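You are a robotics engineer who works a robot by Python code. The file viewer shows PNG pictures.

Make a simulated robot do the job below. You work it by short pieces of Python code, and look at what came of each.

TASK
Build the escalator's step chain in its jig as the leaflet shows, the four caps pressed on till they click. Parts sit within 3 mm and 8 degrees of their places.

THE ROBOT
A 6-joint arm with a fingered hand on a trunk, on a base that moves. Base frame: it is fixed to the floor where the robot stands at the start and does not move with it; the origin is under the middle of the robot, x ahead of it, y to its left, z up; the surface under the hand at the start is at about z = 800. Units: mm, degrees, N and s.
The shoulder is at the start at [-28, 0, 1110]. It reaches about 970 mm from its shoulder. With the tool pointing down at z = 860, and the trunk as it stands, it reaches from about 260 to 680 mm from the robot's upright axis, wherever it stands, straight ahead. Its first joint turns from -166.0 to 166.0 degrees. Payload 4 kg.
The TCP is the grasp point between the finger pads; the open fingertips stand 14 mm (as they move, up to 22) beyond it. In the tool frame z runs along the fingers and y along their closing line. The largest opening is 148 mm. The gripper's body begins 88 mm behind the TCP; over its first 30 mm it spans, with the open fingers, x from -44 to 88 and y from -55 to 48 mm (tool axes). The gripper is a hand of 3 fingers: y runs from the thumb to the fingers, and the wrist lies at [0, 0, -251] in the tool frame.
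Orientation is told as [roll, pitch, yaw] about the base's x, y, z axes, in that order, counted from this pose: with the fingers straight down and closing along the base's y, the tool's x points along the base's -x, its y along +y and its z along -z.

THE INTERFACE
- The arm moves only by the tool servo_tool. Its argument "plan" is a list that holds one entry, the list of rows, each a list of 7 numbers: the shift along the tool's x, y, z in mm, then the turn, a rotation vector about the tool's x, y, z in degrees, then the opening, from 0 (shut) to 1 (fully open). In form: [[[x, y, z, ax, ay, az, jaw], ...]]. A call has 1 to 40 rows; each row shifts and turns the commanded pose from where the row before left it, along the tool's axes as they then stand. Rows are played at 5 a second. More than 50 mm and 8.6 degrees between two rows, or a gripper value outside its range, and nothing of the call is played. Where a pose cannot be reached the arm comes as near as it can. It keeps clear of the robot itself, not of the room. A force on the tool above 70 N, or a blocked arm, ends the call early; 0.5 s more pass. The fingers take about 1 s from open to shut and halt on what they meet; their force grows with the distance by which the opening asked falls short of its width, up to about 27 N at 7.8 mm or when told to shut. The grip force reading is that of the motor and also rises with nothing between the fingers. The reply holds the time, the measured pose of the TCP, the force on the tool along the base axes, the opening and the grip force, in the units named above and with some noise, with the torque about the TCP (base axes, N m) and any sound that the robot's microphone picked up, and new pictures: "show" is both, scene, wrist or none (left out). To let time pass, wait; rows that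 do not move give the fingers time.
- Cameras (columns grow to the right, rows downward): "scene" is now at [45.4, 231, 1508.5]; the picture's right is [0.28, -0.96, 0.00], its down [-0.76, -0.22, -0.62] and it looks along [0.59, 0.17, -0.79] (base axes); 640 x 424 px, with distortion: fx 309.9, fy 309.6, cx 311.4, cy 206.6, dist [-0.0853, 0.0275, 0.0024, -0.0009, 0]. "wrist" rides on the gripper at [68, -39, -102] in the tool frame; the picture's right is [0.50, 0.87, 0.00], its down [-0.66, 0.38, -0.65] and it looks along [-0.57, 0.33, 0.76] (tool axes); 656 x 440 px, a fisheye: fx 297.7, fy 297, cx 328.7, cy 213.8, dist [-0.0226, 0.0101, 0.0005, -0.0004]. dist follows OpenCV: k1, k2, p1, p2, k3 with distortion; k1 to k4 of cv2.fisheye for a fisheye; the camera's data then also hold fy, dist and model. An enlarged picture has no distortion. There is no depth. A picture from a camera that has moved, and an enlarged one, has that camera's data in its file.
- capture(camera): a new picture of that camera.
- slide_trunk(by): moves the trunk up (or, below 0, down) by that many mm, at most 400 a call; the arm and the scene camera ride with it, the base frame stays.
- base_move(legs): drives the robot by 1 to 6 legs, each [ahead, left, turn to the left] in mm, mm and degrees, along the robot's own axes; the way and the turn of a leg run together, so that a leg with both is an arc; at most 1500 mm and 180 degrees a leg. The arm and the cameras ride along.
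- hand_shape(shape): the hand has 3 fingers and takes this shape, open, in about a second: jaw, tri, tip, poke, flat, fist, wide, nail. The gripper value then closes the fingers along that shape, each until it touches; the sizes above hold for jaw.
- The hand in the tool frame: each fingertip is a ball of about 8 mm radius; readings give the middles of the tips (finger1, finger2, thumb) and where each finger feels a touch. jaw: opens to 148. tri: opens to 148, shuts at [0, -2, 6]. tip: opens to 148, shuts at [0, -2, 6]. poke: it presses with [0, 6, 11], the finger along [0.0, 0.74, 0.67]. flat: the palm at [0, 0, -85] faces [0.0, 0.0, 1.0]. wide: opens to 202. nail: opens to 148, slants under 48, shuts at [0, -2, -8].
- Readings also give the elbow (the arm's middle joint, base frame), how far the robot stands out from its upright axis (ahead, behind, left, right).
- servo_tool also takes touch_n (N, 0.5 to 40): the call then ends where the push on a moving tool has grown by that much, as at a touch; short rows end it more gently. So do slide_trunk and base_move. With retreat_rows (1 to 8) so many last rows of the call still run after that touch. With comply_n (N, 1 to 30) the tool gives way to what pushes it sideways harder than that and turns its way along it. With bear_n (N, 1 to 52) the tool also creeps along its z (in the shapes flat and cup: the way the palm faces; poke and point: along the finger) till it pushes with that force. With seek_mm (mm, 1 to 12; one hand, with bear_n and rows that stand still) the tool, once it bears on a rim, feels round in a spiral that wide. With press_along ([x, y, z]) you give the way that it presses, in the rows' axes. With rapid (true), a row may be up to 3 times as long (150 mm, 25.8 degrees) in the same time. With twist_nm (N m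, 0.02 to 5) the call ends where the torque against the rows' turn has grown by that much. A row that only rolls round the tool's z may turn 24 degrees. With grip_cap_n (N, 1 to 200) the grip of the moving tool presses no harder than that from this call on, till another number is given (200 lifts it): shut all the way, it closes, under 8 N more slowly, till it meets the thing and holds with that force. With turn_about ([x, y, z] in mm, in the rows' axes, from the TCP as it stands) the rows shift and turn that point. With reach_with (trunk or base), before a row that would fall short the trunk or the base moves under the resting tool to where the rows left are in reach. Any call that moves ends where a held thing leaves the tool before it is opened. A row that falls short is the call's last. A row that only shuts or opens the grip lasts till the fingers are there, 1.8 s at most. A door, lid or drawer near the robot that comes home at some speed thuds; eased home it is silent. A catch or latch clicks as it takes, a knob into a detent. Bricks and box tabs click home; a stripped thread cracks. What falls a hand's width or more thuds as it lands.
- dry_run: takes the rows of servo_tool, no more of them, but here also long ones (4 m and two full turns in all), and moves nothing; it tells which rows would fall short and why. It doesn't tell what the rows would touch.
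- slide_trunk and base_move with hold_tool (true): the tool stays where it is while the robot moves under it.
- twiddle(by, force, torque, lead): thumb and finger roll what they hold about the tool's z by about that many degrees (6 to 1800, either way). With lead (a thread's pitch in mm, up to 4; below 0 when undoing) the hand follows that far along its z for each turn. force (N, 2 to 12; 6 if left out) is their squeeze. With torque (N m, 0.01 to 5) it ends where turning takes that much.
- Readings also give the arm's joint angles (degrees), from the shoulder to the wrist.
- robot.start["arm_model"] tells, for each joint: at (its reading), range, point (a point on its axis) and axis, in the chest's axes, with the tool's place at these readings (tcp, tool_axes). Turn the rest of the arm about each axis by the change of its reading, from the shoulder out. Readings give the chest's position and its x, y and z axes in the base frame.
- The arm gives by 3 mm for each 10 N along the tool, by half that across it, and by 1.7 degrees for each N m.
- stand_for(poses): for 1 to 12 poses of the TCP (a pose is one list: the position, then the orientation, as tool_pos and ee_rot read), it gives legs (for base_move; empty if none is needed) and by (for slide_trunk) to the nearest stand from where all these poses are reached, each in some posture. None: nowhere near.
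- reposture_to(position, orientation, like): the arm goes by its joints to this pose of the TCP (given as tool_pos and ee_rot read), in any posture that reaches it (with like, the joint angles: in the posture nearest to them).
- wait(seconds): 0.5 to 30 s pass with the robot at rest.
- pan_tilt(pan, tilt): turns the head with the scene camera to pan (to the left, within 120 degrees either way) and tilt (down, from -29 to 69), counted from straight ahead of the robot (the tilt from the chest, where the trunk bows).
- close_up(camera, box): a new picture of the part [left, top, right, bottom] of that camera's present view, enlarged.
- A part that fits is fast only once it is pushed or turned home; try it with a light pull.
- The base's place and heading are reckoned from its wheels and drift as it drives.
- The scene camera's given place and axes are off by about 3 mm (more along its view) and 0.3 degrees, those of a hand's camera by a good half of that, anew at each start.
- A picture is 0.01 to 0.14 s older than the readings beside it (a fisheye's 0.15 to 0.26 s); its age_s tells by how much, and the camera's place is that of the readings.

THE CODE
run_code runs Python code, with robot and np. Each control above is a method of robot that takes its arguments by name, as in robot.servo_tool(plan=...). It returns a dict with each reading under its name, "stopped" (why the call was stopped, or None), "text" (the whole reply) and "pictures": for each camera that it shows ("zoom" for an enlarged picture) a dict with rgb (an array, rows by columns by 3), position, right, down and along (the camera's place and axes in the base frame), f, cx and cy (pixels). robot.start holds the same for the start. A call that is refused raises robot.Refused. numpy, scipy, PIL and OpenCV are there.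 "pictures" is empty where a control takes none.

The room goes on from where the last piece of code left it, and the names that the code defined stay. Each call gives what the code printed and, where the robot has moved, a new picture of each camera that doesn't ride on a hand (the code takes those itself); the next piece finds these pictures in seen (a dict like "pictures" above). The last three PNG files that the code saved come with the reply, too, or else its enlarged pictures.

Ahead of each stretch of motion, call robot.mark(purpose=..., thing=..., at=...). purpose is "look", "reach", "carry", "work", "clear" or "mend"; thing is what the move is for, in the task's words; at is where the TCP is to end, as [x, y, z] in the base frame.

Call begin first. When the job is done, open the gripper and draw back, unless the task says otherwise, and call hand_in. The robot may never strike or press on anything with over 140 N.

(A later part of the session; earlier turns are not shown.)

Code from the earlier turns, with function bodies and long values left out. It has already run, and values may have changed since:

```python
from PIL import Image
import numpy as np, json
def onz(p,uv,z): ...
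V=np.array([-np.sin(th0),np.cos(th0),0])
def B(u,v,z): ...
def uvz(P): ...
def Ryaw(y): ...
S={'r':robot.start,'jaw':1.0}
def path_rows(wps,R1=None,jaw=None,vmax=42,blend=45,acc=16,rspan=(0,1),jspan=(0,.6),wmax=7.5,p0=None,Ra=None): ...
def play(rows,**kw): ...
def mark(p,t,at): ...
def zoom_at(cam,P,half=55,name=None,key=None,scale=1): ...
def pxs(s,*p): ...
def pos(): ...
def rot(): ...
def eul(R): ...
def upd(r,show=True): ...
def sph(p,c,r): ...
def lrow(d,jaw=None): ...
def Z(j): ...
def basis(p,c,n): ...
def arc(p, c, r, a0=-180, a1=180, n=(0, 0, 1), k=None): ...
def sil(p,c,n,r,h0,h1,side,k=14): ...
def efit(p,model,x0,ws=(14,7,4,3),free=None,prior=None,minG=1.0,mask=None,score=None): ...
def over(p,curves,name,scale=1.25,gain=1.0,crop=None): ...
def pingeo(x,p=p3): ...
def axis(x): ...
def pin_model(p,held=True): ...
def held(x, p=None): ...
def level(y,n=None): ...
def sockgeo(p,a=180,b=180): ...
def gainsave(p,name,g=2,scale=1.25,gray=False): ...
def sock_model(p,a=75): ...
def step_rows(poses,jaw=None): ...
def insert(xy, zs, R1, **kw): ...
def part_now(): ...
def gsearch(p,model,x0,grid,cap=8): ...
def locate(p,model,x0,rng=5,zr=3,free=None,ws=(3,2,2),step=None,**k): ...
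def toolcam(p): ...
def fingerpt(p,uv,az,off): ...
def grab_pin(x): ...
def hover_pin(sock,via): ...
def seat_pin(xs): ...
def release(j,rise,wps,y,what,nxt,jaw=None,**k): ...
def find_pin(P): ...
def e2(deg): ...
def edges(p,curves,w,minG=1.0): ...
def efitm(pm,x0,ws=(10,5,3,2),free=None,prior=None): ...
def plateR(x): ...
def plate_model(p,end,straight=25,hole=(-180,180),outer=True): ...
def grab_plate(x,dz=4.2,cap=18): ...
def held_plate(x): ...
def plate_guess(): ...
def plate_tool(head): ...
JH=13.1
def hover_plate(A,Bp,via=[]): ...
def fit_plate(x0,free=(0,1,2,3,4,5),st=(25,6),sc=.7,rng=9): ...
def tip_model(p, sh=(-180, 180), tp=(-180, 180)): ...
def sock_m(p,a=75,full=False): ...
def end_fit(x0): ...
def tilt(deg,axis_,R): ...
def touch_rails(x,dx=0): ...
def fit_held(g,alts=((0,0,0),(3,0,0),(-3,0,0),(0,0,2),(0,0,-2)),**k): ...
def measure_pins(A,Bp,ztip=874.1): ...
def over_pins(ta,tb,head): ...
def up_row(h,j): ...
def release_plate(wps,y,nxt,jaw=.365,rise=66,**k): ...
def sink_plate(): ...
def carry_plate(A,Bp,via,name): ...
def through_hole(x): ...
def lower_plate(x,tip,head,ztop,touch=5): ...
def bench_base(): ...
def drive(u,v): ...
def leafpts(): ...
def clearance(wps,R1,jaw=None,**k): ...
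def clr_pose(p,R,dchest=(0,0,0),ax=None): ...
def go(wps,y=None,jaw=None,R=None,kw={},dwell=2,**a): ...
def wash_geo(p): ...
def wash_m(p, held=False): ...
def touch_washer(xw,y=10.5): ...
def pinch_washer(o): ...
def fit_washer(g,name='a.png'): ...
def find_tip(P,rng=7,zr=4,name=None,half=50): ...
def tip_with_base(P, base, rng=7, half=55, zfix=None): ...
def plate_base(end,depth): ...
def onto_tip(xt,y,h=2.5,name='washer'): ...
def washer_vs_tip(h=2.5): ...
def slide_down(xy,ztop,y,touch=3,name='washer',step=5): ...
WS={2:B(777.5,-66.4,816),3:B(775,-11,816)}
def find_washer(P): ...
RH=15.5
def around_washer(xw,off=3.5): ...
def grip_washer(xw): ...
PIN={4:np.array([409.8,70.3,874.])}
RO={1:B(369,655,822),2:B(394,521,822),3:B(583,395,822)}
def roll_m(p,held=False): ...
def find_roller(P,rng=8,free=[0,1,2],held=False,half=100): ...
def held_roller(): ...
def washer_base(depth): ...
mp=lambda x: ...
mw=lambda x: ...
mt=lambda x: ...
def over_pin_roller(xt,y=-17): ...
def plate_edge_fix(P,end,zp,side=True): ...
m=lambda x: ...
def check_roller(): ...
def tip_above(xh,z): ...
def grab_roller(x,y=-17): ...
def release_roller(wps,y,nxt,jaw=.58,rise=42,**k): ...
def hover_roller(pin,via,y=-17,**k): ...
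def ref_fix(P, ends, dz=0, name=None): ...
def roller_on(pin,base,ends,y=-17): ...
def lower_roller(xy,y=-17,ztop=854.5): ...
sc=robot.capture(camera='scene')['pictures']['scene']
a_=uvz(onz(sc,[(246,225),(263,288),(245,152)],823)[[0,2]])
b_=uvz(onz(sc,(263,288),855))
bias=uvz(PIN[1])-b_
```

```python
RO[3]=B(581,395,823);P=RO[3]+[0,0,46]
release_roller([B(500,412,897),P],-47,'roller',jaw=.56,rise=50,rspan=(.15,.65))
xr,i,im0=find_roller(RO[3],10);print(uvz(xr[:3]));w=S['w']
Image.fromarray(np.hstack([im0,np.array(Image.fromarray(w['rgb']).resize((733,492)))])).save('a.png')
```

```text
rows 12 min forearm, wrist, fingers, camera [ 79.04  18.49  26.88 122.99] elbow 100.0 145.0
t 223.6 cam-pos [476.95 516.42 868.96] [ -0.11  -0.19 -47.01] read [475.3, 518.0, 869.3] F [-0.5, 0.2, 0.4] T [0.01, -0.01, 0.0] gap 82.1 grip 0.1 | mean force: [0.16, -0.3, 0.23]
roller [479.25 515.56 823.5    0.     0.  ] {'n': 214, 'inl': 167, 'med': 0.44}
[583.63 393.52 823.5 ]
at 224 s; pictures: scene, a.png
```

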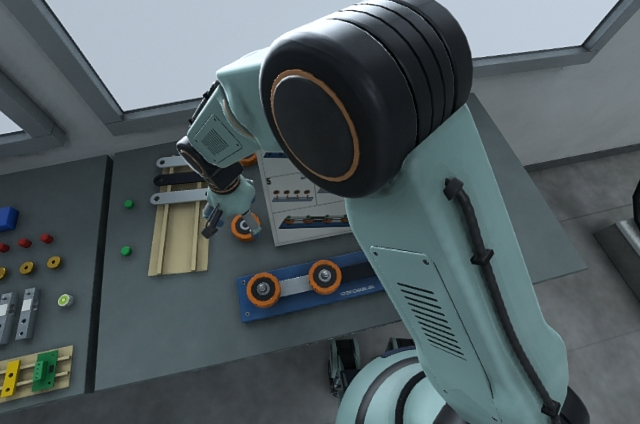

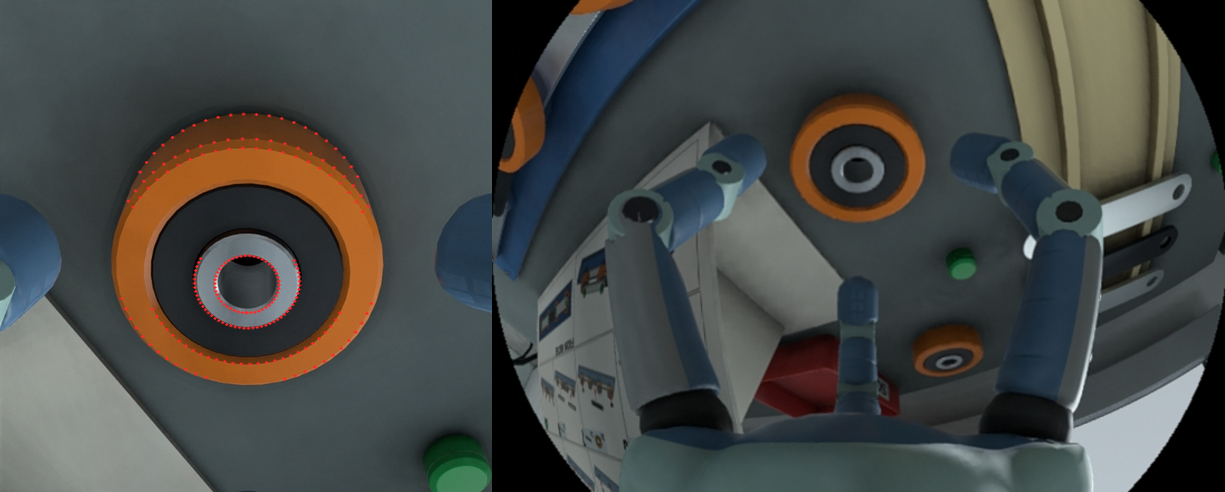

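```python
s_=492/440
print('roller4',uvz(onz(w,pxs(s_,950-492,361),823.5)),'cap3',uvz(onz(w,pxs(s_,962-492,268),812)),'bin',uvz(onz(w,[pxs(s_,838-492,340),pxs(s_,897-492,413)],840)),'leaf corner',uvz(onz(w,pxs(s_,710-492,124),800)))
im1=grab_roller(xr,-47)
im2=hover_roller(PIN[4],[B(490,405,905),B(462,300,908)],rspan=(.25,.7))
xt,d=roller_on(PIN[4],washer_base(44.8),-1)
```

```text
roller4 [801.39 368.91 823.5 ] cap3 [691.52 416.   812.  ] bin [[688.64 315.21 840.  ]
 [867.36 280.76 840.  ]] leaf corner [521.78 330.99 800.  ]
t 225.9 cam-pos [478.97 516.28 814.77] [  0.     0.11 -46.91] read [477.4, 519.3, 815.1] F [0.1, -0.8, -0.7] T [0.02, 0.03, 0.04] gap 69.9 grip 27.6 | mean force: [-0.49, -0.32, 0.12] | touch: [[28.6, 16.9, 4.3], [-30.3, 17.5, 5.3], [-0.2, -35.5, 5.3]]
[[33.8, 19.8, 3.3], [-33.6, 20.0, 4.5], [0.4, -40.2, 4.7]]
roller [478.56 515.54 823.27   0.     0.  ] {'n': 190, 'inl': 155, 'med': 0.64}
in hand [-0.24 -0.8  -8.51] [0.11 0.  ]
rows 21 min forearm, wrist, fingers, camera [ 56.29  10.77  24.12 105.17] elbow 99.0 139.0
t 230.6 cam-pos [450.8   80.82 909.55] [  0.05   0.15 -16.98] read [447.7, 81.6, 910.4] F [-0.8, -0.5, -1.5] T [0.01, -0.01, -0.04] gap 69.9 grip 27.0 | mean force: [0.26, -0.1, -1.3] | touch: [[28.4, 17.5, 3.4], [-29.9, 18.4, 5.3], [0.1, -34.1, 4.8]]
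[[32.5, 19.8, 3.4], [-35.5, 19.5, 5.0], [0.3, -39.7, 4.6]]
roller [451.35  80.64 918.31   0.32  -0.48] {'n': 190, 'inl': 151, 'med': 0.51}
in hand [-0.55 -0.   -8.76] [-0.29 -0.32]
tip [411.25  69.27 874.  ] {'n': 206, 'inl': 126, 'med': 0.85} base [410.86  69.2  878.38] {'n': 140, 'inl': 131, 'med': 0.36} z by upright 866.0 -> [411.58  69.32 872.79]
ref [411.36  68.99 822.99] {'n': 34, 'inl': 26, 'med': 0.31}
t 232.1 cam-pos [410.99  68.2  893.1 ] [ -0.28  -0.56 -17.11] read [407.6, 69.5, 894.0] F [0.1, 0.1, -1.5] T [0.0, 0.0, 0.01] gap 69.9 grip 26.3 | touch: [[30.1, 17.7, 4.1], [-30.3, 18.3, 5.2], [0.1, -33.8, 4.1]]
ref [409.88  67.69 822.99] {'n': 34, 'inl': 15, 'med': 0.36}
roller [411.43  68.13 901.94  -0.46   0.18] {'n': 190, 'inl': 168, 'med': 0.64}
roller at [411.43  68.13 901.94  -0.46   0.18] pin [411.58  69.32 872.79] ref moved [-1.48 -1.3   0.  ]
in hand [-0.54  0.02 -8.84] [-0.07 -0.24]
at 232 s; pictures: scene, b.png
```

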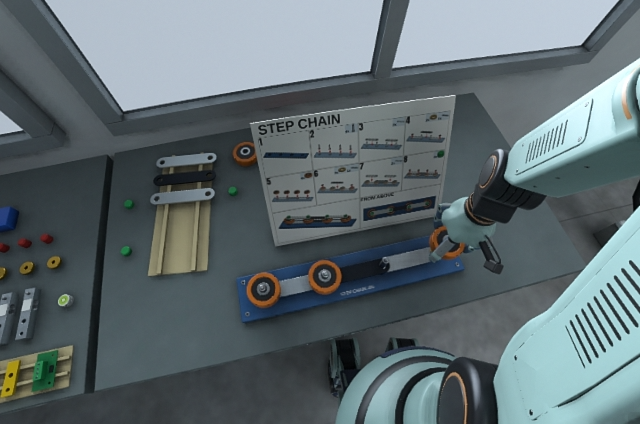

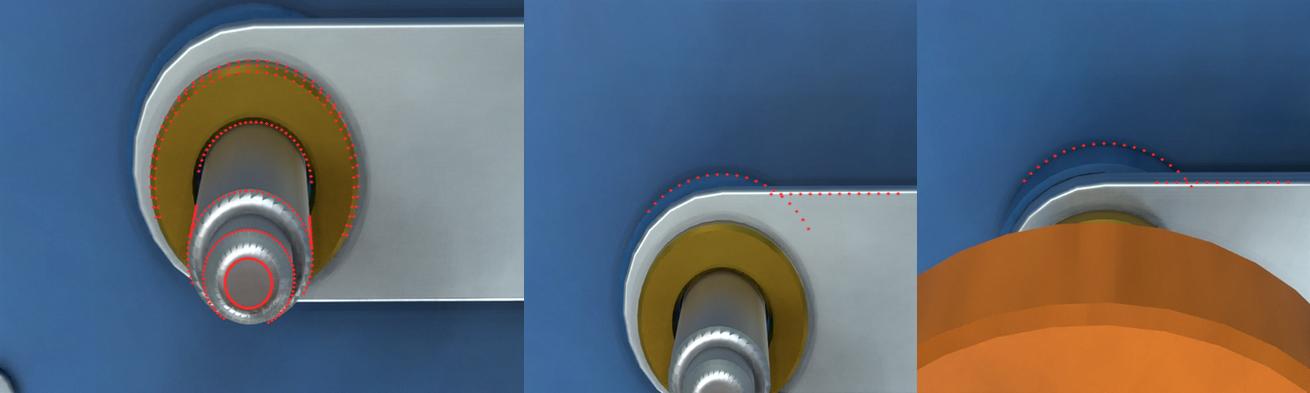

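```python
xh=lower_roller(np.array([410.0,68.1]),ztop=853.5)
```

```text
t 235.1 cam-pos [408.32  69.86 846.5 ] [ -0.33  -0.02 -17.07] read [405.6, 70.9, 847.0] F [0.4, -0.5, -0.1] T [0.02, -0.05, 0.0] gap 69.9 grip 27.2 | touch: [[28.5, 17.9, 4.5], [-29.9, 18.9, 5.2], [-0.1, -33.4, 4.4]] | stopped in row 12: the force on the tool changed by as much as was asked; the commanded pose now lies on the row's line, as far along as the tool got
rows 13 part [408.86  69.77 855.34] expected top 853.5
roller [408.75  70.16 855.93   0.36   0.31] {'n': 190, 'inl': 127, 'med': 0.48}
in hand [-0.33  0.36 -9.43] [-0.27  0.07]
tip above hub 18.850000000000023
at 235 s; pictures: scene, a.png
```

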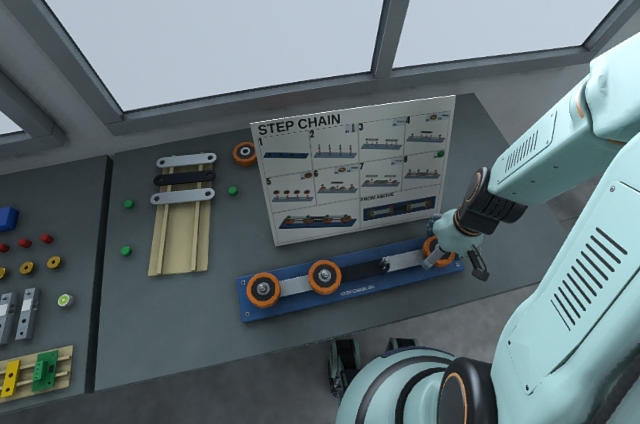

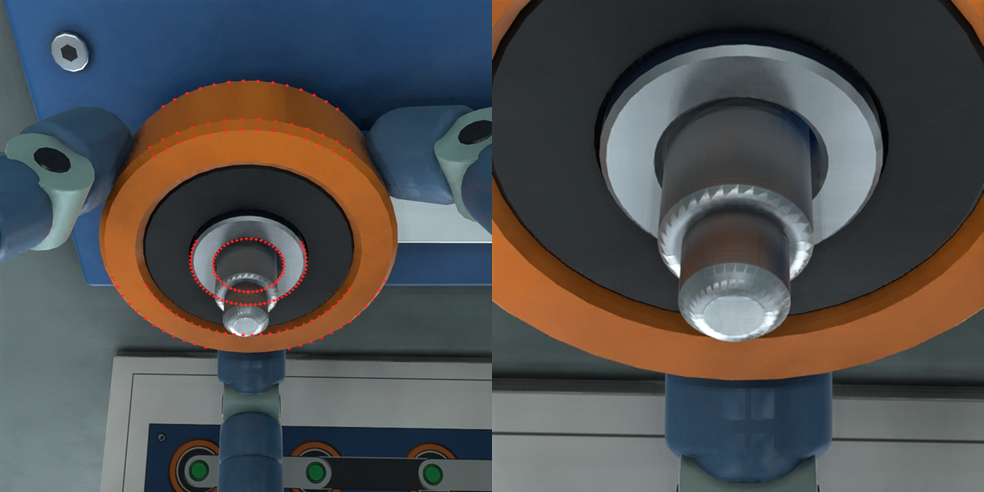

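```python
(u0,v0),_=bench_base();print(u0,v0)
for su,sv in [(168,200),(185,200),(190,180),(190,220)]:
    d=B(su-u0,sv-v0,0)
    print((su,sv),{k:tuple(map(float,clr_pose(B(*p),Ryaw(y),d))) for k,(p,y) in dict(r4=((802,369,816),-57),w3=((772,-11,805),-15),w4=((768,41,805),-15),edge=((725,-180,880),-15),edge2=((760,-120,860),-15),p3=((415,109,848),-17),p3h=((415,109,900),-17)).items()})
```

```text
168.52827158229374 111.81266331451302
(168, 200) {'r4': (24.1, 51.0, 0.0), 'w3': (10.5, 56.0, 0.0), 'w4': (12.5, 64.0, 0.0), 'edge': (63.5, 41.0, 0.0), 'edge2': (37.6, 41.0, 0.0), 'p3': (189.4, 145.0, 0.0), 'p3h': (215.5, 144.0, 0.0)}
(185, 200) {'r4': (31.7, 58.0, 0.0), 'w3': (16.1, 63.0, 0.0), 'w4': (17.1, 69.0, 0.0), 'edge': (67.9, 49.0, 0.0), 'edge2': (43.4, 50.0, 0.0), 'p3': (189.4, 148.0, 0.0), 'p3h': (215.5, 147.0, 0.0)}
(190, 180) {'r4': (31.6, 58.0, 0.0), 'w3': (19.0, 67.0, 0.0), 'w4': (19.1, 73.0, 0.0), 'edge': (72.2, 56.0, 0.0), 'edge2': (47.1, 56.0, 0.0), 'p3': (189.4, 149.0, 0.0), 'p3h': (215.5, 149.0, 0.0)}
(190, 220) {'r4': (35.5, 62.0, 0.0), 'w3': (15.9, 62.0, 0.0), 'w4': (17.2, 69.0, 0.0), 'edge': (64.8, 45.0, 0.0), 'edge2': (42.0, 47.0, 0.0), 'p3': (189.4, 147.0, 0.0), 'p3h': (215.5, 147.0, 0.0)}
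at 235 s; pictures: none, as the robot has not moved
```

```python
p0=pos();S['jaw']=.56;tgt=p0+[0,0,58];mark('clear','roller',tgt)
play([Z(.56)]+path_rows([tgt],Ryaw(-17),.9,jspan=(.2,1),acc=12))
mark('reach','roller',tgt+95*V);upd(robot.hand_shape(shape='jaw'),False);S['jaw']=1.
drive(168,212)
RO[4]=B(802,369,823);P=RO[4]+[0,0,50]
wps=[B(465,330,905),B(520,445,900),B(720,445,890),P];kw=dict(blend=55,jspan=(0,.3),rspan=(.1,.55))
o=clearance(wps,Ryaw(-57),.56,**kw);assert o[:,:4].min()>12
mark('reach','roller',P);r=go(wps,y=-57,jaw=.56,**kw)
xr,i,im0=find_roller(RO[4],12);print(uvz(xr[:3]));w=S['w']
Image.fromarray(np.hstack([im0,np.array(Image.fromarray(w['rgb']).resize((733,492)))])).save('a.png')
```

```text
t 237.6 cam-pos [408.48  68.83 903.95] [  0.01   0.05 -17.03] read [405.3, 69.5, 905.1] F [0.3, 0.3, 0.6] T [-0.02, 0.01, -0.02] gap 130.8 grip 0.0 | 
t 239.9 cam-pos [387.41 169.42 904.22] [ -0.16  -0.02 -17.02] read [385.2, 170.9, 905.8] F [0.0, 0.7, -0.1] T [-0.03, 0.01, 0.01] gap 147.3 grip 0.1 | 
[118.1, 242.1, 0.4] (array([169.9 , 209.03]), 0.4) [415.73  77.21 904.22]
rows 19 min forearm, wrist, fingers, camera [ 68.26  61.46  38.31 106.19] elbow 53.0 143.0
t 244.1 cam-pos [696.8  538.84 874.06] [  0.19   0.14 -56.82] read [695.7, 541.4, 874.8] F [-0.6, -0.4, 0.0] T [0.01, 0.02, 0.01] gap 83.6 grip 0.1 | mean force: [0.22, -0.15, -0.27]
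roller [701.2  541.1  822.97   0.     0.  ] {'n': 214, 'inl': 163, 'med': 0.46}
[805.59 368.09 822.97]
at 244 s; pictures: scene, a.png
```

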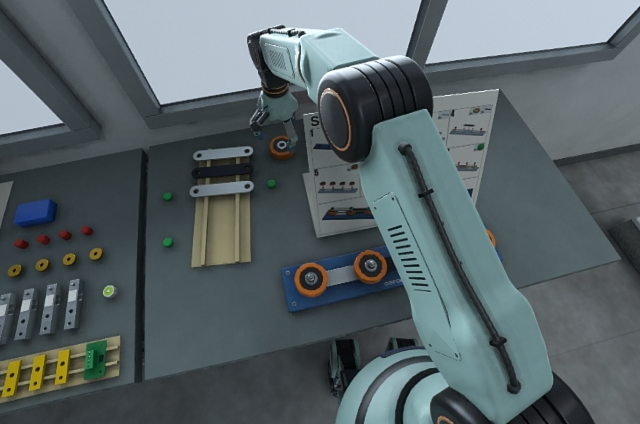

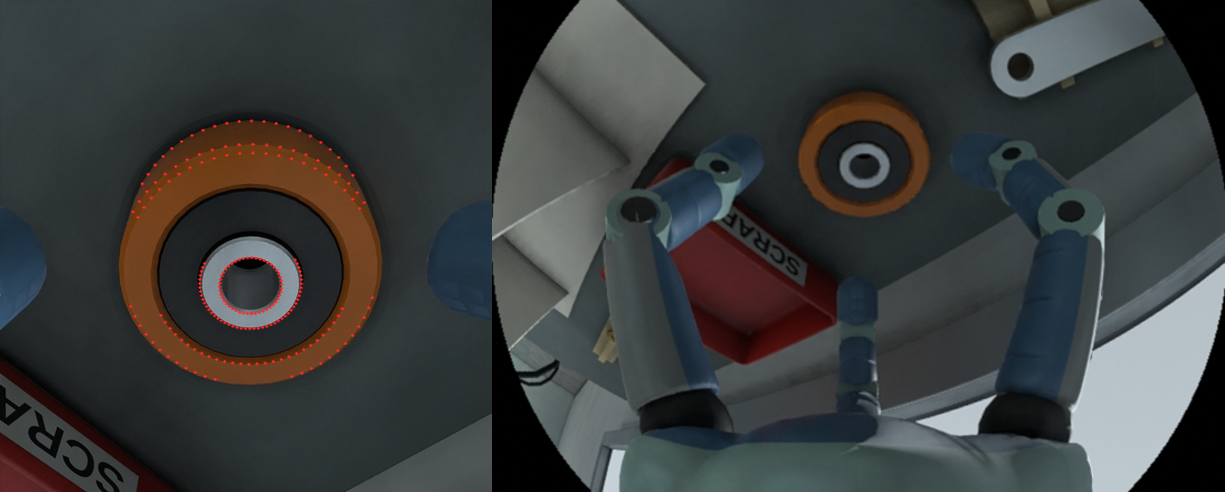

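```python
s_=492/440
print('bin foot',uvz(onz(w,[pxs(s_,672-492,150),pxs(s_,838-492,276)],799)),'rim',[uvz(onz(w,[pxs(s_,700-492,218),pxs(s_,837-492,322)],z)) for z in (830,845)],'plate6 hole',onz(w,pxs(s_,1020-492,66),816))
print(clr_pose(xr[:3]-[0,0,7.5],Ryaw(-57)))
foot=uvz(onz(w,[pxs(s_,672-492,150),pxs(s_,838-492,276)],799));assert foot[:,1].max()<300
im1=grab_roller(xr,-57)
PIN[3]=B(416,107,874.5)
im2=hover_roller(PIN[3],[B(740,440,885),B(520,440,905),B(462,320,908)],rspan=(.45,.85),blend=45,vmax=40)
z=zoom_at('wrist',PIN[3]-[0,0,22],55)
Image.fromarray(np.hstack([im1,im2,over(z,[],None,.75,1.3)])).save('a.png')
```

```text
bin foot [[721.45 277.51 799.  ]
 [875.9  283.55 799.  ]] rim [array([[762.78, 276.09, 830.  ],
       [889.95, 271.23, 830.  ]]), array([[760.43, 290.76, 845.  ],
       [874.54, 286.39, 845.  ]])] plate6 hole [683.09 637.59 816.  ]
(np.float64(26.1), 51, np.float64(0.0))
t 246.7 cam-pos [699.99 538.43 815.01] [  0.21   0.02 -57.35] read [699.1, 540.9, 816.2] F [0.8, 0.0, 0.1] T [0.01, 0.01, 0.0] gap 63.8 grip 27.2 | mean force: [-0.09, 0.19, -0.09] | touch: [[30.1, 17.0, 5.0], [-29.7, 17.5, 6.1], [0.3, -35.5, 5.2]]
[[34.3, 20.0, 5.9], [-34.1, 18.5, 6.3], [0.3, -39.1, 5.4]]
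roller [700.01 538.66 822.61   0.     0.  ] {'n': 190, 'inl': 129, 'med': 0.57}
in hand [ 0.18  0.17 -7.6 ] [0.02 0.21]
rows 22 min forearm, wrist, fingers, camera [ 30.26  56.69  43.1  112.44] elbow 53.0 139.0
t 251.6 cam-pos [425.24 210.3  911.04] [ -0.2    0.27 -16.88] read [422.1, 211.6, 912.4] F [0.3, -0.1, -2.1] T [0.03, 0.02, -0.01] gap 63.5 grip 26.7 | mean force: [0.0, -0.22, -1.31] | touch: [[30.5, 17.2, 5.0], [-29.7, 16.4, 6.0], [-1.1, -34.3, 4.6]]
[[34.4, 18.6, 4.3], [-34.4, 19.9, 6.3], [0.3, -39.1, 5.4]]
roller [425.66 210.73 918.71   0.52   0.19] {'n': 190, 'inl': 147, 'med': 0.54}
in hand [-0.24  0.5  -7.68] [-0.17  0.14]
at 252 s; pictures: scene, a.png
```

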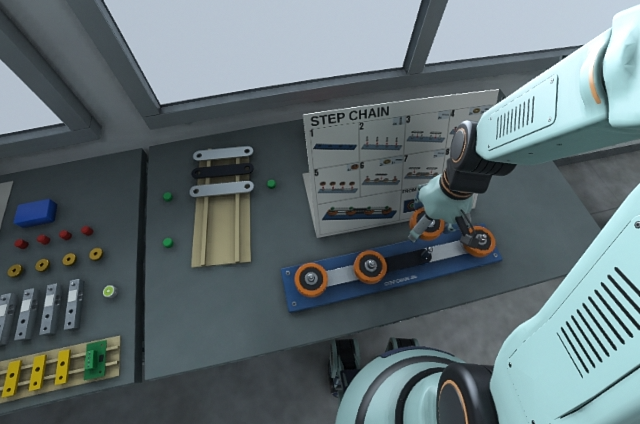

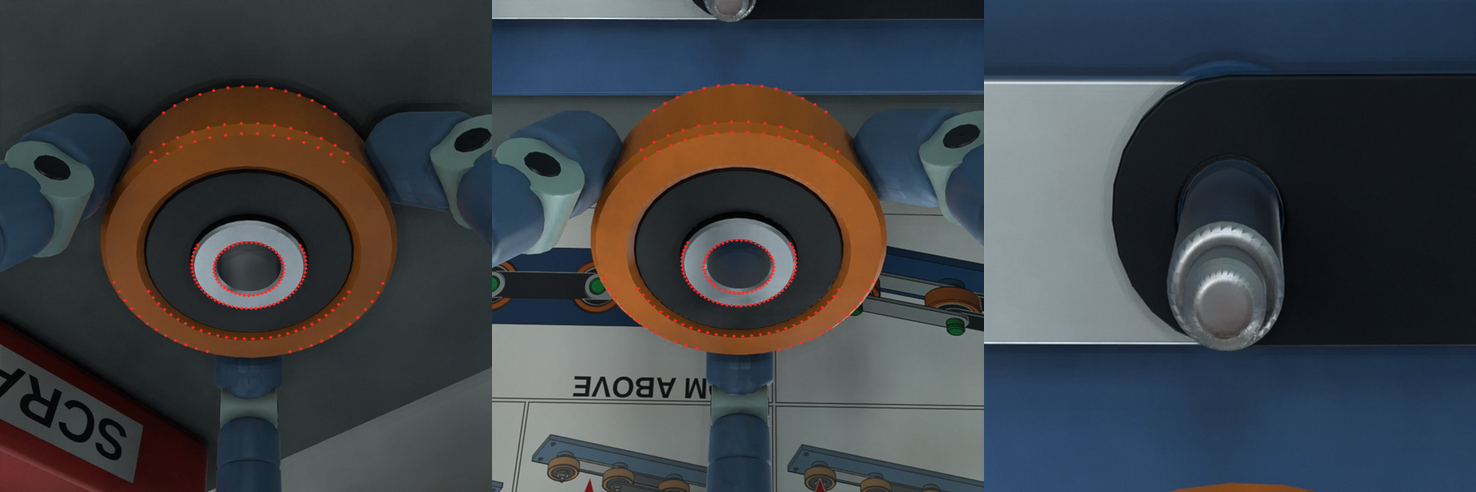

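```python
xt,d=roller_on(PIN[3],plate_base(-1,44.8),1);print(S['r']['joint angles'])
```

```text
tip [380.86 197.81 874.5 ] {'n': 206, 'inl': 115, 'med': 0.77} base [380.29 197.66 874.57] {'n': 60, 'inl': 36, 'med': 0.61} z by upright 882.4 -> [380.22 197.73 877.17]
ref [380.85 197.6  827.37] {'n': 34, 'inl': 26, 'med': 0.37}
t 253.2 cam-pos [378.56 198.09 898.53] [  0.02  -0.42 -16.96] read [377.1, 198.4, 899.4] F [0.1, -0.1, -1.5] T [0.01, 0.0, -0.02] gap 63.5 grip 27.1 | touch: [[29.5, 17.1, 4.8], [-30.1, 16.8, 4.8], [-1.1, -36.0, 5.3]]
ref [377.82 198.65 827.37] {'n': 34, 'inl': 25, 'med': 0.37}
roller [378.79 198.48 906.49  -0.37   0.47] {'n': 190, 'inl': 158, 'med': 0.7}
roller at [378.79 198.48 906.49  -0.37   0.47] pin [380.22 197.73 877.17] ref moved [-3.03  1.05  0.  ]
in hand [-0.17  0.44 -7.96] [0.07 0.36]
[9.6, 7.1, 0.0, 144.5, 3.7, 19.8, -85.6]
at 253 s; pictures: scene, b.png
```

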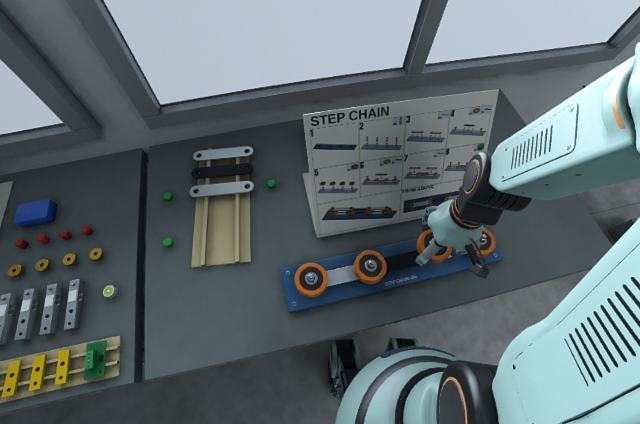

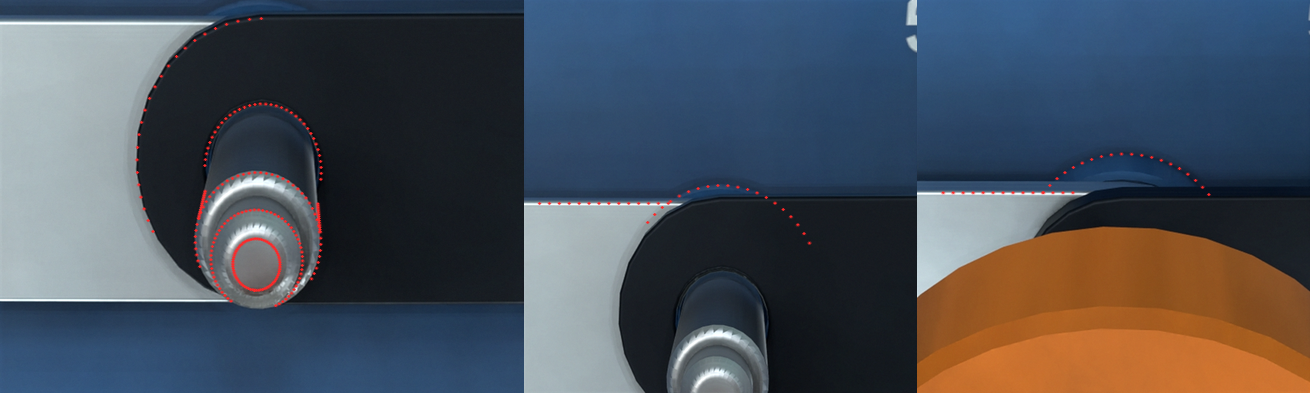

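```python
xh=lower_roller(np.array([378.6,198.8]),ztop=854.5)
```

```text
t 256.6 cam-pos [379.61 198.81 847.55] [  0.33   0.15 -16.83] read [377.9, 200.6, 848.1] F [1.6, 0.5, 0.2] T [0.0, -0.04, 0.0] gap 63.5 grip 27.0 | touch: [[29.3, 17.3, 5.2], [-31.4, 17.6, 6.5], [-0.4, -34.7, 5.8]] | stopped in row 14: the force on the tool changed by as much as was asked; the commanded pose now lies on the row's line, as far along as the tool got
rows 14 part [379.9  199.13 855.51] expected top 854.5
roller [379.98 198.81 856.     0.29  -0.06] {'n': 190, 'inl': 134, 'med': 0.46}
in hand [-0.33  0.16 -8.45] [-0.15  0.35]
tip above hub 17.799999999999955
at 257 s; pictures: scene, a.png
```

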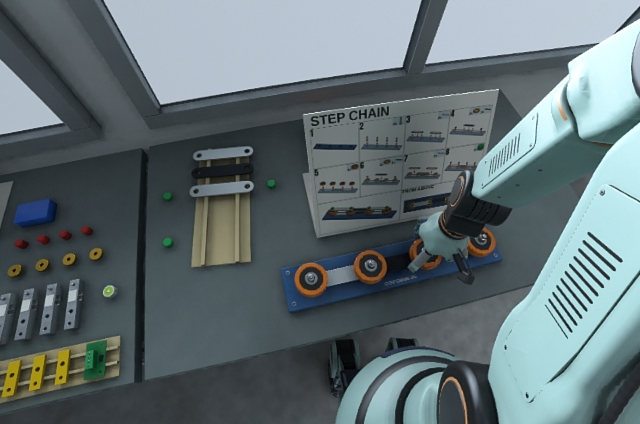

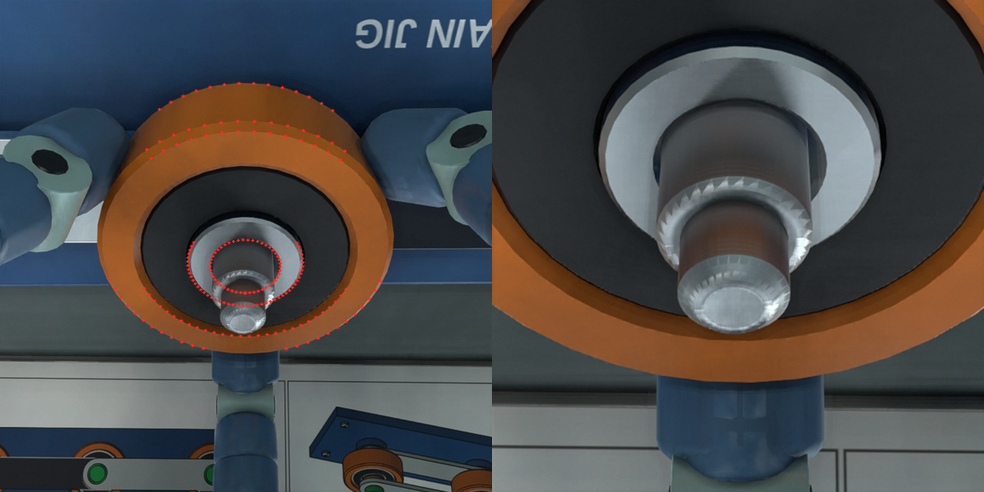

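```python
WS[3]=B(774.5,-10.5,816.5);WS[4]=B(771,41,816.5)
P=WS[3]-3.5*e2(RH)+[0,0,36]
release_roller([B(450,-60,905),B(525,-182,900),B(722,-182,895),B(768,-95,880),P],RH-30,'washer',jaw=.26,rise=52,blend=40,jspan=(.12,.4))
print(S['r']['fingertips'])
xw,i,im=find_washer(WS[3]);Image.fromarray(np.hstack([im,np.array(Image.fromarray(S['w']['rgb']).resize((781,524)))])).save('a.png')
print(clr_pose(xw[:3]+[0,0,1.5],Ryaw(-14.5)))
```

```text
rows 21 min forearm, wrist, fingers, camera [44.11 48.22 32.13 25.47] elbow 40.0 144.0
t 262.4 cam-pos [752.55 162.81 851.2 ] [ -0.18   0.07 -14.83] read [750.3, 164.0, 850.4] F [0.2, -0.4, -0.2] T [0.02, -0.02, -0.01] gap 37.6 grip 0.2 | mean force: [0.23, 0.08, -0.19]
[[22.7, 14.1, 5.7], [-23.6, 13.2, 5.7], [0.0, -27.4, 5.4]]
washer [759.21 165.7  815.2    0.     0.  ] {'n': 172, 'inl': 131, 'med': 0.39} [777.01 -10.69 815.2 ]
(np.float64(18.9), 53, np.float64(0.0))
at 262 s; pictures: scene, a.png
```

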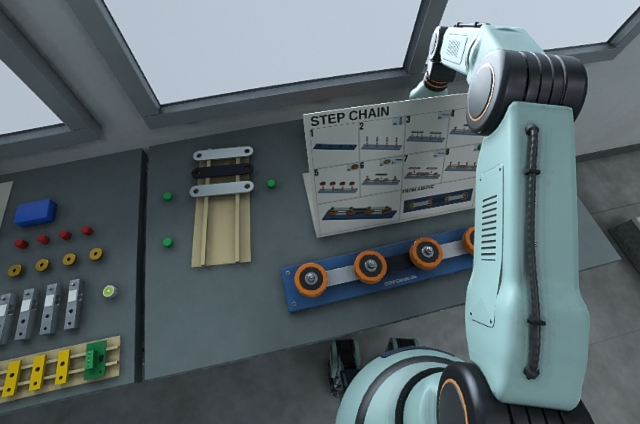

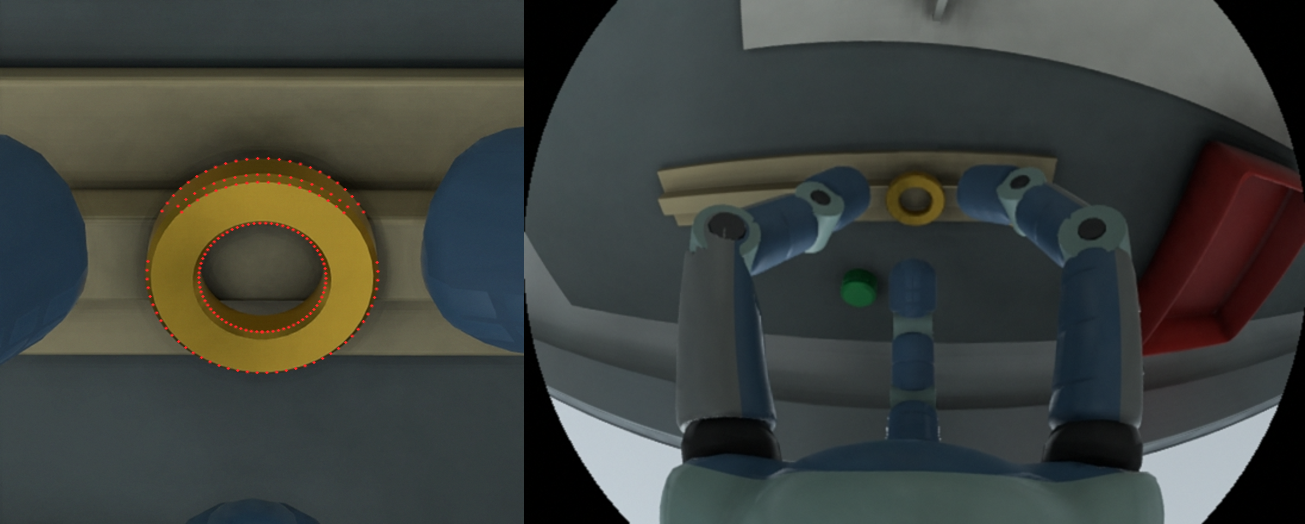

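```python
def around_washer(xw,off=3.5):
    R1=Ryaw(RH-30);c=np.array(xw[:3])-off*e2(RH);mark('reach','washer',c+[0,0,2.5]);h0=pos()[2]-c[2]
    r=play(step_rows([(c+[0,0,h],R1) for h in (30,24,18,13,8,4.5,2.5) if h<h0-3])+[Z(S['jaw'])],touch_n=3);print(r['fingertips'])
    z=zoom_at('wrist',c,80);m=wash_m(z,True);x,i=locate(z,m,xw,4,3,free=[0,1,2]);o=rot().T@(x[:3]-pos());print('washer',x,i,'in tool',o,'across rail',(x[:3]-pos())@e2(RH),'along',(x[:3]-pos())@e2(RH+90));over(z,m(x),'a.png',.8,1.5);return x,o
s_=524/440;print('bin',uvz(onz(S['w'],[pxs(s_,1212-524,143),pxs(s_,1140-524,290)],799)),uvz(onz(S['w'],pxs(s_,1240-524,175),835)),'cap4',uvz(onz(S['w'],pxs(s_,858-524,291),812)))
xw,o=around_washer(xw)
```

```text
bin [[729.44 161.66 799.  ]
 [851.28 159.91 799.  ]] [731.94 152.81 835.  ] cap4 [840.97 -42.3  812.  ]
t 264.4 cam-pos [757.18 165.56 818.11] [  0.24  -0.12 -14.3 ] read [753.7, 166.0, 819.0] F [-1.0, 0.0, 1.4] T [0.07, 0.01, 0.04] gap 37.8 grip 0.1 | touch: [[22.9, 12.3, 14.0], -, -]
[[22.7, 14.1, 5.7], [-23.6, 13.2, 5.7], [0.0, -27.4, 5.4]]
washer [759.72 165.66 815.33   0.     0.  ] {'n': 151, 'inl': 121, 'med': 0.6} in tool [-2.44  0.71  2.78] across rail 2.4816371476255217 along -0.5840293811533297
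at 264 s; pictures: scene, a.png
```

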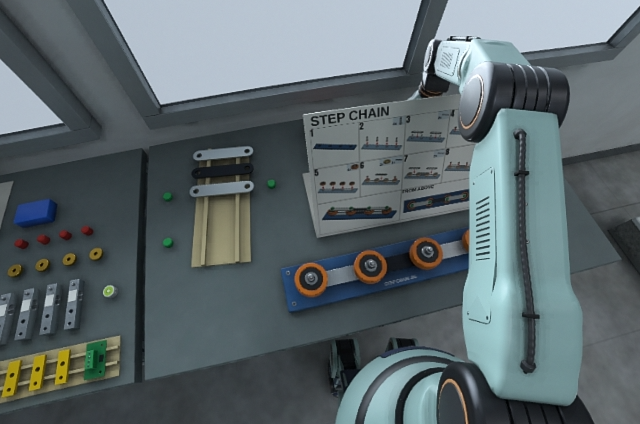

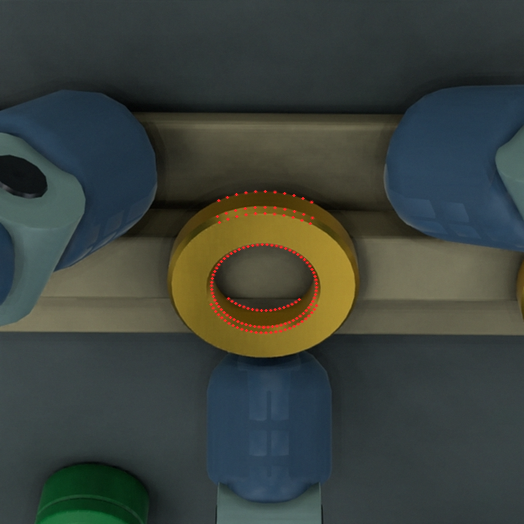

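```python
def grip_washer(xw):
    d=np.array(xw[:3])-3.3*e2(RH)-pos();d[2]=0.1
    r=play([lrow(d,.22),Z(0),Z(0)],grip_cap_n=7);print(r['fingertips'])
    mark('carry','washer',pos()+[0,0,14])
    r=play([[0,0,-5,0,0,0,0],[0,0,-9,0,0,0,0]]);print(r['fingertips'])
    x,i=fit_washer(np.r_[pos()+rot()@[0,0,3],0,0]);S['hn']=np.array([0,0,-1.]);return x,i
xw,i=grip_washer(xw)
```

```text
t 265.4 cam-pos [755.26 163.17 818.75] [  0.22  -0.08 -14.2 ] read [753.6, 165.7, 819.4] F [0.1, -0.1, -0.2] T [0.02, -0.01, 0.01] gap 32.9 grip 7.1 | mean force: [-0.14, -0.6, -0.09] | touch: [[12.6, 5.6, 3.8], [-10.9, 6.2, 4.0], [0.9, -14.8, 4.3]]
[[16.7, 10.6, 4.5], [-15.8, 8.8, 2.6], [0.5, -20.8, 4.7]]
t 266.2 cam-pos [754.94 164.8  833.64] [  0.19  -0.01 -14.24] read [751.1, 164.8, 833.4] F [0.7, 1.4, 0.2] T [0.01, 0.02, 0.01] gap 32.9 grip 7.0 | touch: [[13.1, 4.7, 4.0], [-10.6, 7.0, 3.9], [0.8, -14.8, 3.7]]
[[16.7, 10.6, 4.5], [-15.8, 8.8, 2.6], [0.5, -20.8, 4.7]]
washer [753.69 163.74 831.16  -5.    -2.38] {'n': 151, 'inl': 111, 'med': 0.47}
in hand [ 0.95 -1.34  2.47] [ 4.23 -3.33]
at 266 s; pictures: scene, a.png
```

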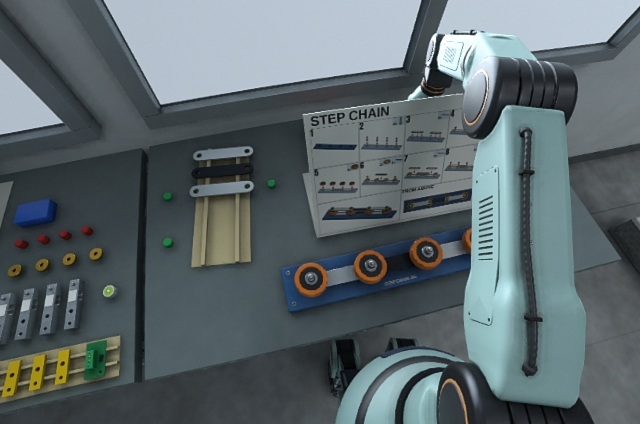

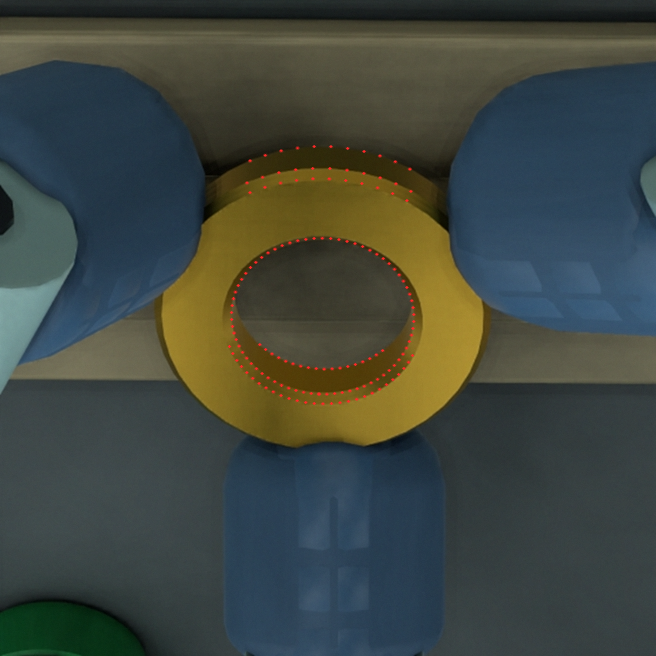

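```python
def roller_base(depth=19.2):
    def f(z,c):
        c=c-[0,0,depth];return [arc(z,c,8.22,-80,80),arc(z,c-[0,0,.8],13.5,-110,110),arc(z,c-[0,0,2],33.5,-40,40),arc(z,c-[0,0,3.3],35.05,-40,40)]
    f.depth=depth;return f
def tip_on_roller(P):
    z=zoom_at('wrist',P-[0,0,14]-10*e2(eul(rot())[2]+30),70)
    def m(x):
        c=np.array(x[:3]);return [arc(z,c,2.5),arc(z,c-[0,0,1.5],4.9,-130,130),arc(z,c-[0,0,8.8],7,-115,115)]
    mb=lambda y:roller_base()(z,np.array(y[:3]));y,j=locate(z,mb,P,7,3);h=(y[2]+P[2])/2
    x,i=locate(z,m,np.r_[y[:2],h],2.5,0);print('base',y,j,'tip',x,i);return x,over(z,m(x)+mb(y),None,.8,1.5)
def washer_to(pin,via):
    y=RH-30;tgt=pin+[0,0,40]-Ryaw(y)@S['ho'];mark('carry','washer',tgt)
    wps=[pos()+[0,0,32]]+via+[tgt];kw=dict(blend=45,vmax=42,acc=10)
    o=clearance(wps,Ryaw(y),**kw);assert o[:,:4].min()>10;r=go(wps,y=y,**kw);assert r['stopped'] is None;print(r['fingertips'])
    xw,i=fit_washer(np.r_[part_now(),0,0]);S['hn']=S['hn']*[.5,.5,1];S['hn']/=np.linalg.norm(S['hn']);im=np.array(Image.open('a.png').resize((524,524)))
    xt,im2=tip_on_roller(pin);Image.fromarray(np.hstack([im,im2])).save('b.png');return xt
PIN[3]=np.array([379.5,198.6,874.5]);PIN[4]=PIN[3]-133.33*e2(90+JH);PIN[2]=PIN[3]+133.33*e2(90+JH);PIN[1]=PIN[2]+133.33*e2(90+JH)
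BACK=[B(768,-95,882),B(722,-184,895),B(525,-184,910)]
xt=washer_to(PIN[4],BACK+[B(430,-70,920)])
```

```text
rows 18 min forearm, wrist, fingers, camera [36.07 47.97 32.71 26.53] elbow 39.0 130.0
t 270.3 cam-pos [410.96  70.76 914.57] [  0.19  -0.04 -14.18] read [408.7, 72.2, 916.3] F [0.0, 0.5, 0.5] T [0.01, 0.03, -0.01] gap 32.0 grip 7.3 | mean force: [-0.24, 0.13, -0.4] | touch: [[13.5, 5.1, 3.3], [-10.7, 5.6, 4.0], [1.5, -14.8, 4.4]]
[[16.7, 10.6, 4.5], [-16.1, 8.6, 3.8], [0.5, -20.8, 4.7]]
washer [409.67  69.57 912.15  -2.9   -2.01] {'n': 151, 'inl': 118, 'med': 0.32}
in hand [ 0.97 -1.48  2.41] [ 2.28 -2.47]
base [410.13  69.92 873.58] {'n': 108, 'inl': 104, 'med': 0.27} tip [410.68  69.77 874.04] {'n': 170, 'inl': 125, 'med': 0.43}
at 270 s; pictures: scene, a.png, b.png
```

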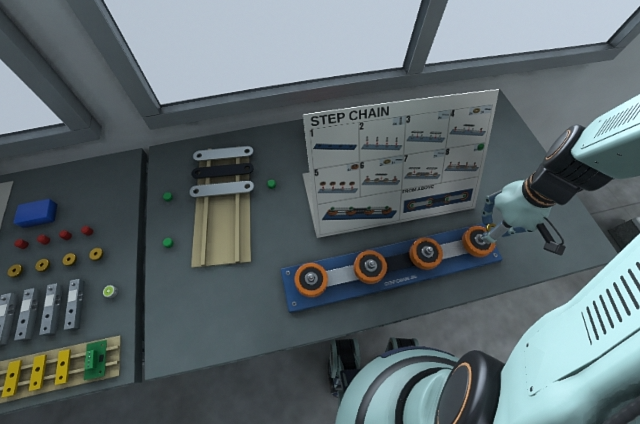

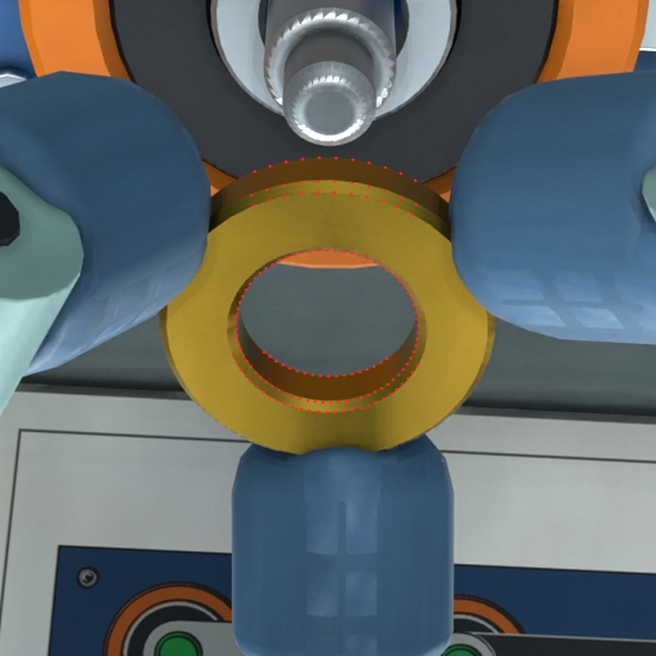

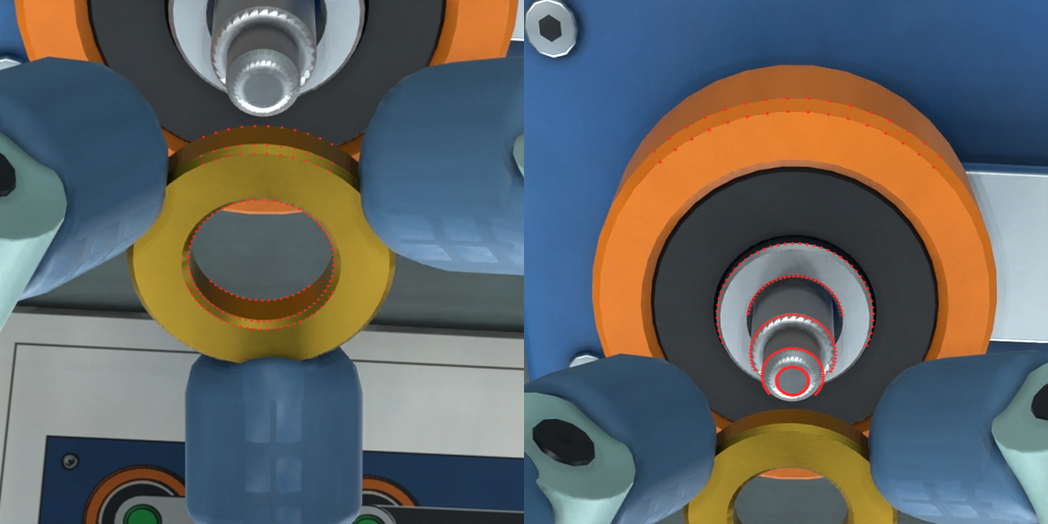

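```python
import inspect
print(pos(),xt,S['ho'])
```

```text
[410.96  70.76 914.57] [410.68  69.77 874.04] [ 0.97 -1.48  2.41]
at 270 s; pictures: none, as the robot has not moved
```

```python
onto_tip(xt,-14.5);xw,xt2=washer_vs_tip()
```

```text
t 271.6 cam-pos [412.45  69.16 879.55] [ -1.21   0.95 -14.88] read [410.5, 71.4, 879.4] F [-0.6, -0.6, -0.5] T [0.01, 0.02, -0.02] gap 31.8 grip 6.7 | touch: [[13.0, 5.7, 3.9], [-11.3, 5.9, 4.0], [0.6, -15.2, 4.1]]
washer [410.35  67.82 877.83  -0.19   0.03] {'n': 133, 'inl': 78, 'med': 0.73}
in hand [ 1.65 -1.8   1.78] [ 1.14 -1.24]
tip [408.27  67.91 875.33] {'n': 144, 'inl': 57, 'med': 0.68} off [-2.08  0.09]
at 272 s; pictures: scene, a.png
```

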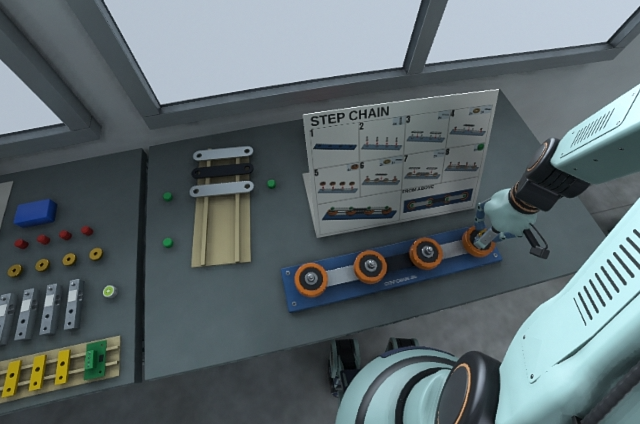

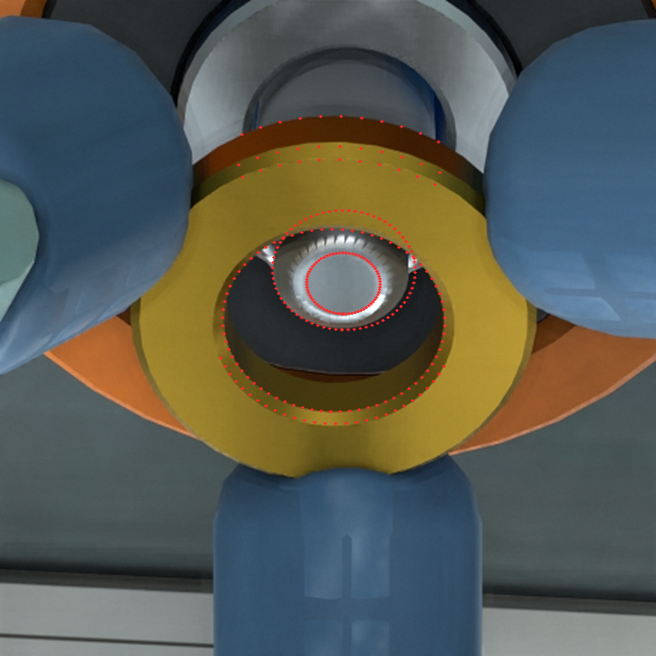

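```python
off=(xt2-xw[:3])[:2]
r=slide_down(xw[:2]+.65*off,864,-14.5)
print(r['text'][:400]);zoom_at('wrist',part_now(),70)
```

```text
t 273.3 cam-pos [411.63  70.32 868.15] [ -1.27   1.34 -14.82] read [409.4, 71.3, 869.3] F [-0.1, -0.5, 1.2] T [0.01, 0.01, -0.02] gap 32.0 grip 7.1 | touch: [[13.1, 5.4, 3.8], [-11.5, 6.7, 5.2], [0.6, -16.3, 5.7]] | stopped in row 6: the force on the tool changed by as much as was asked; the commanded pose now lies on the row's line, as far along as the tool got
rows 6 part [409.52  68.98 866.45] expected top 864
time: 273.3
tool_pos: [409.4, 71.3, 869.3]
ee_rot: [-1.5, 1.2, -14.9]
force: [-0.1, -0.5, 1.2]
wrist_torque: [0.01, 0.01, -0.02]
finger_gap: 32.0
grasp_force: 7.1
shape: jaw
fingertips: [[16.8, 9.9, 5.2], [-15.5, 9.3, 3.0], [0.5, -20.8, 4.7]]
touch: [[13.1, 5.4, 3.8], [-11.5, 6.7, 5.2], [0.6, -16.3, 5.7]]
joint angles: [28.1, 19.9, 0.0, 130.8, 5.8, 23.0, -107.9]
elbow: [279.9, 167.1, 1425.4]
joint
at 273 s; pictures: scene, 766_zoom.png
```

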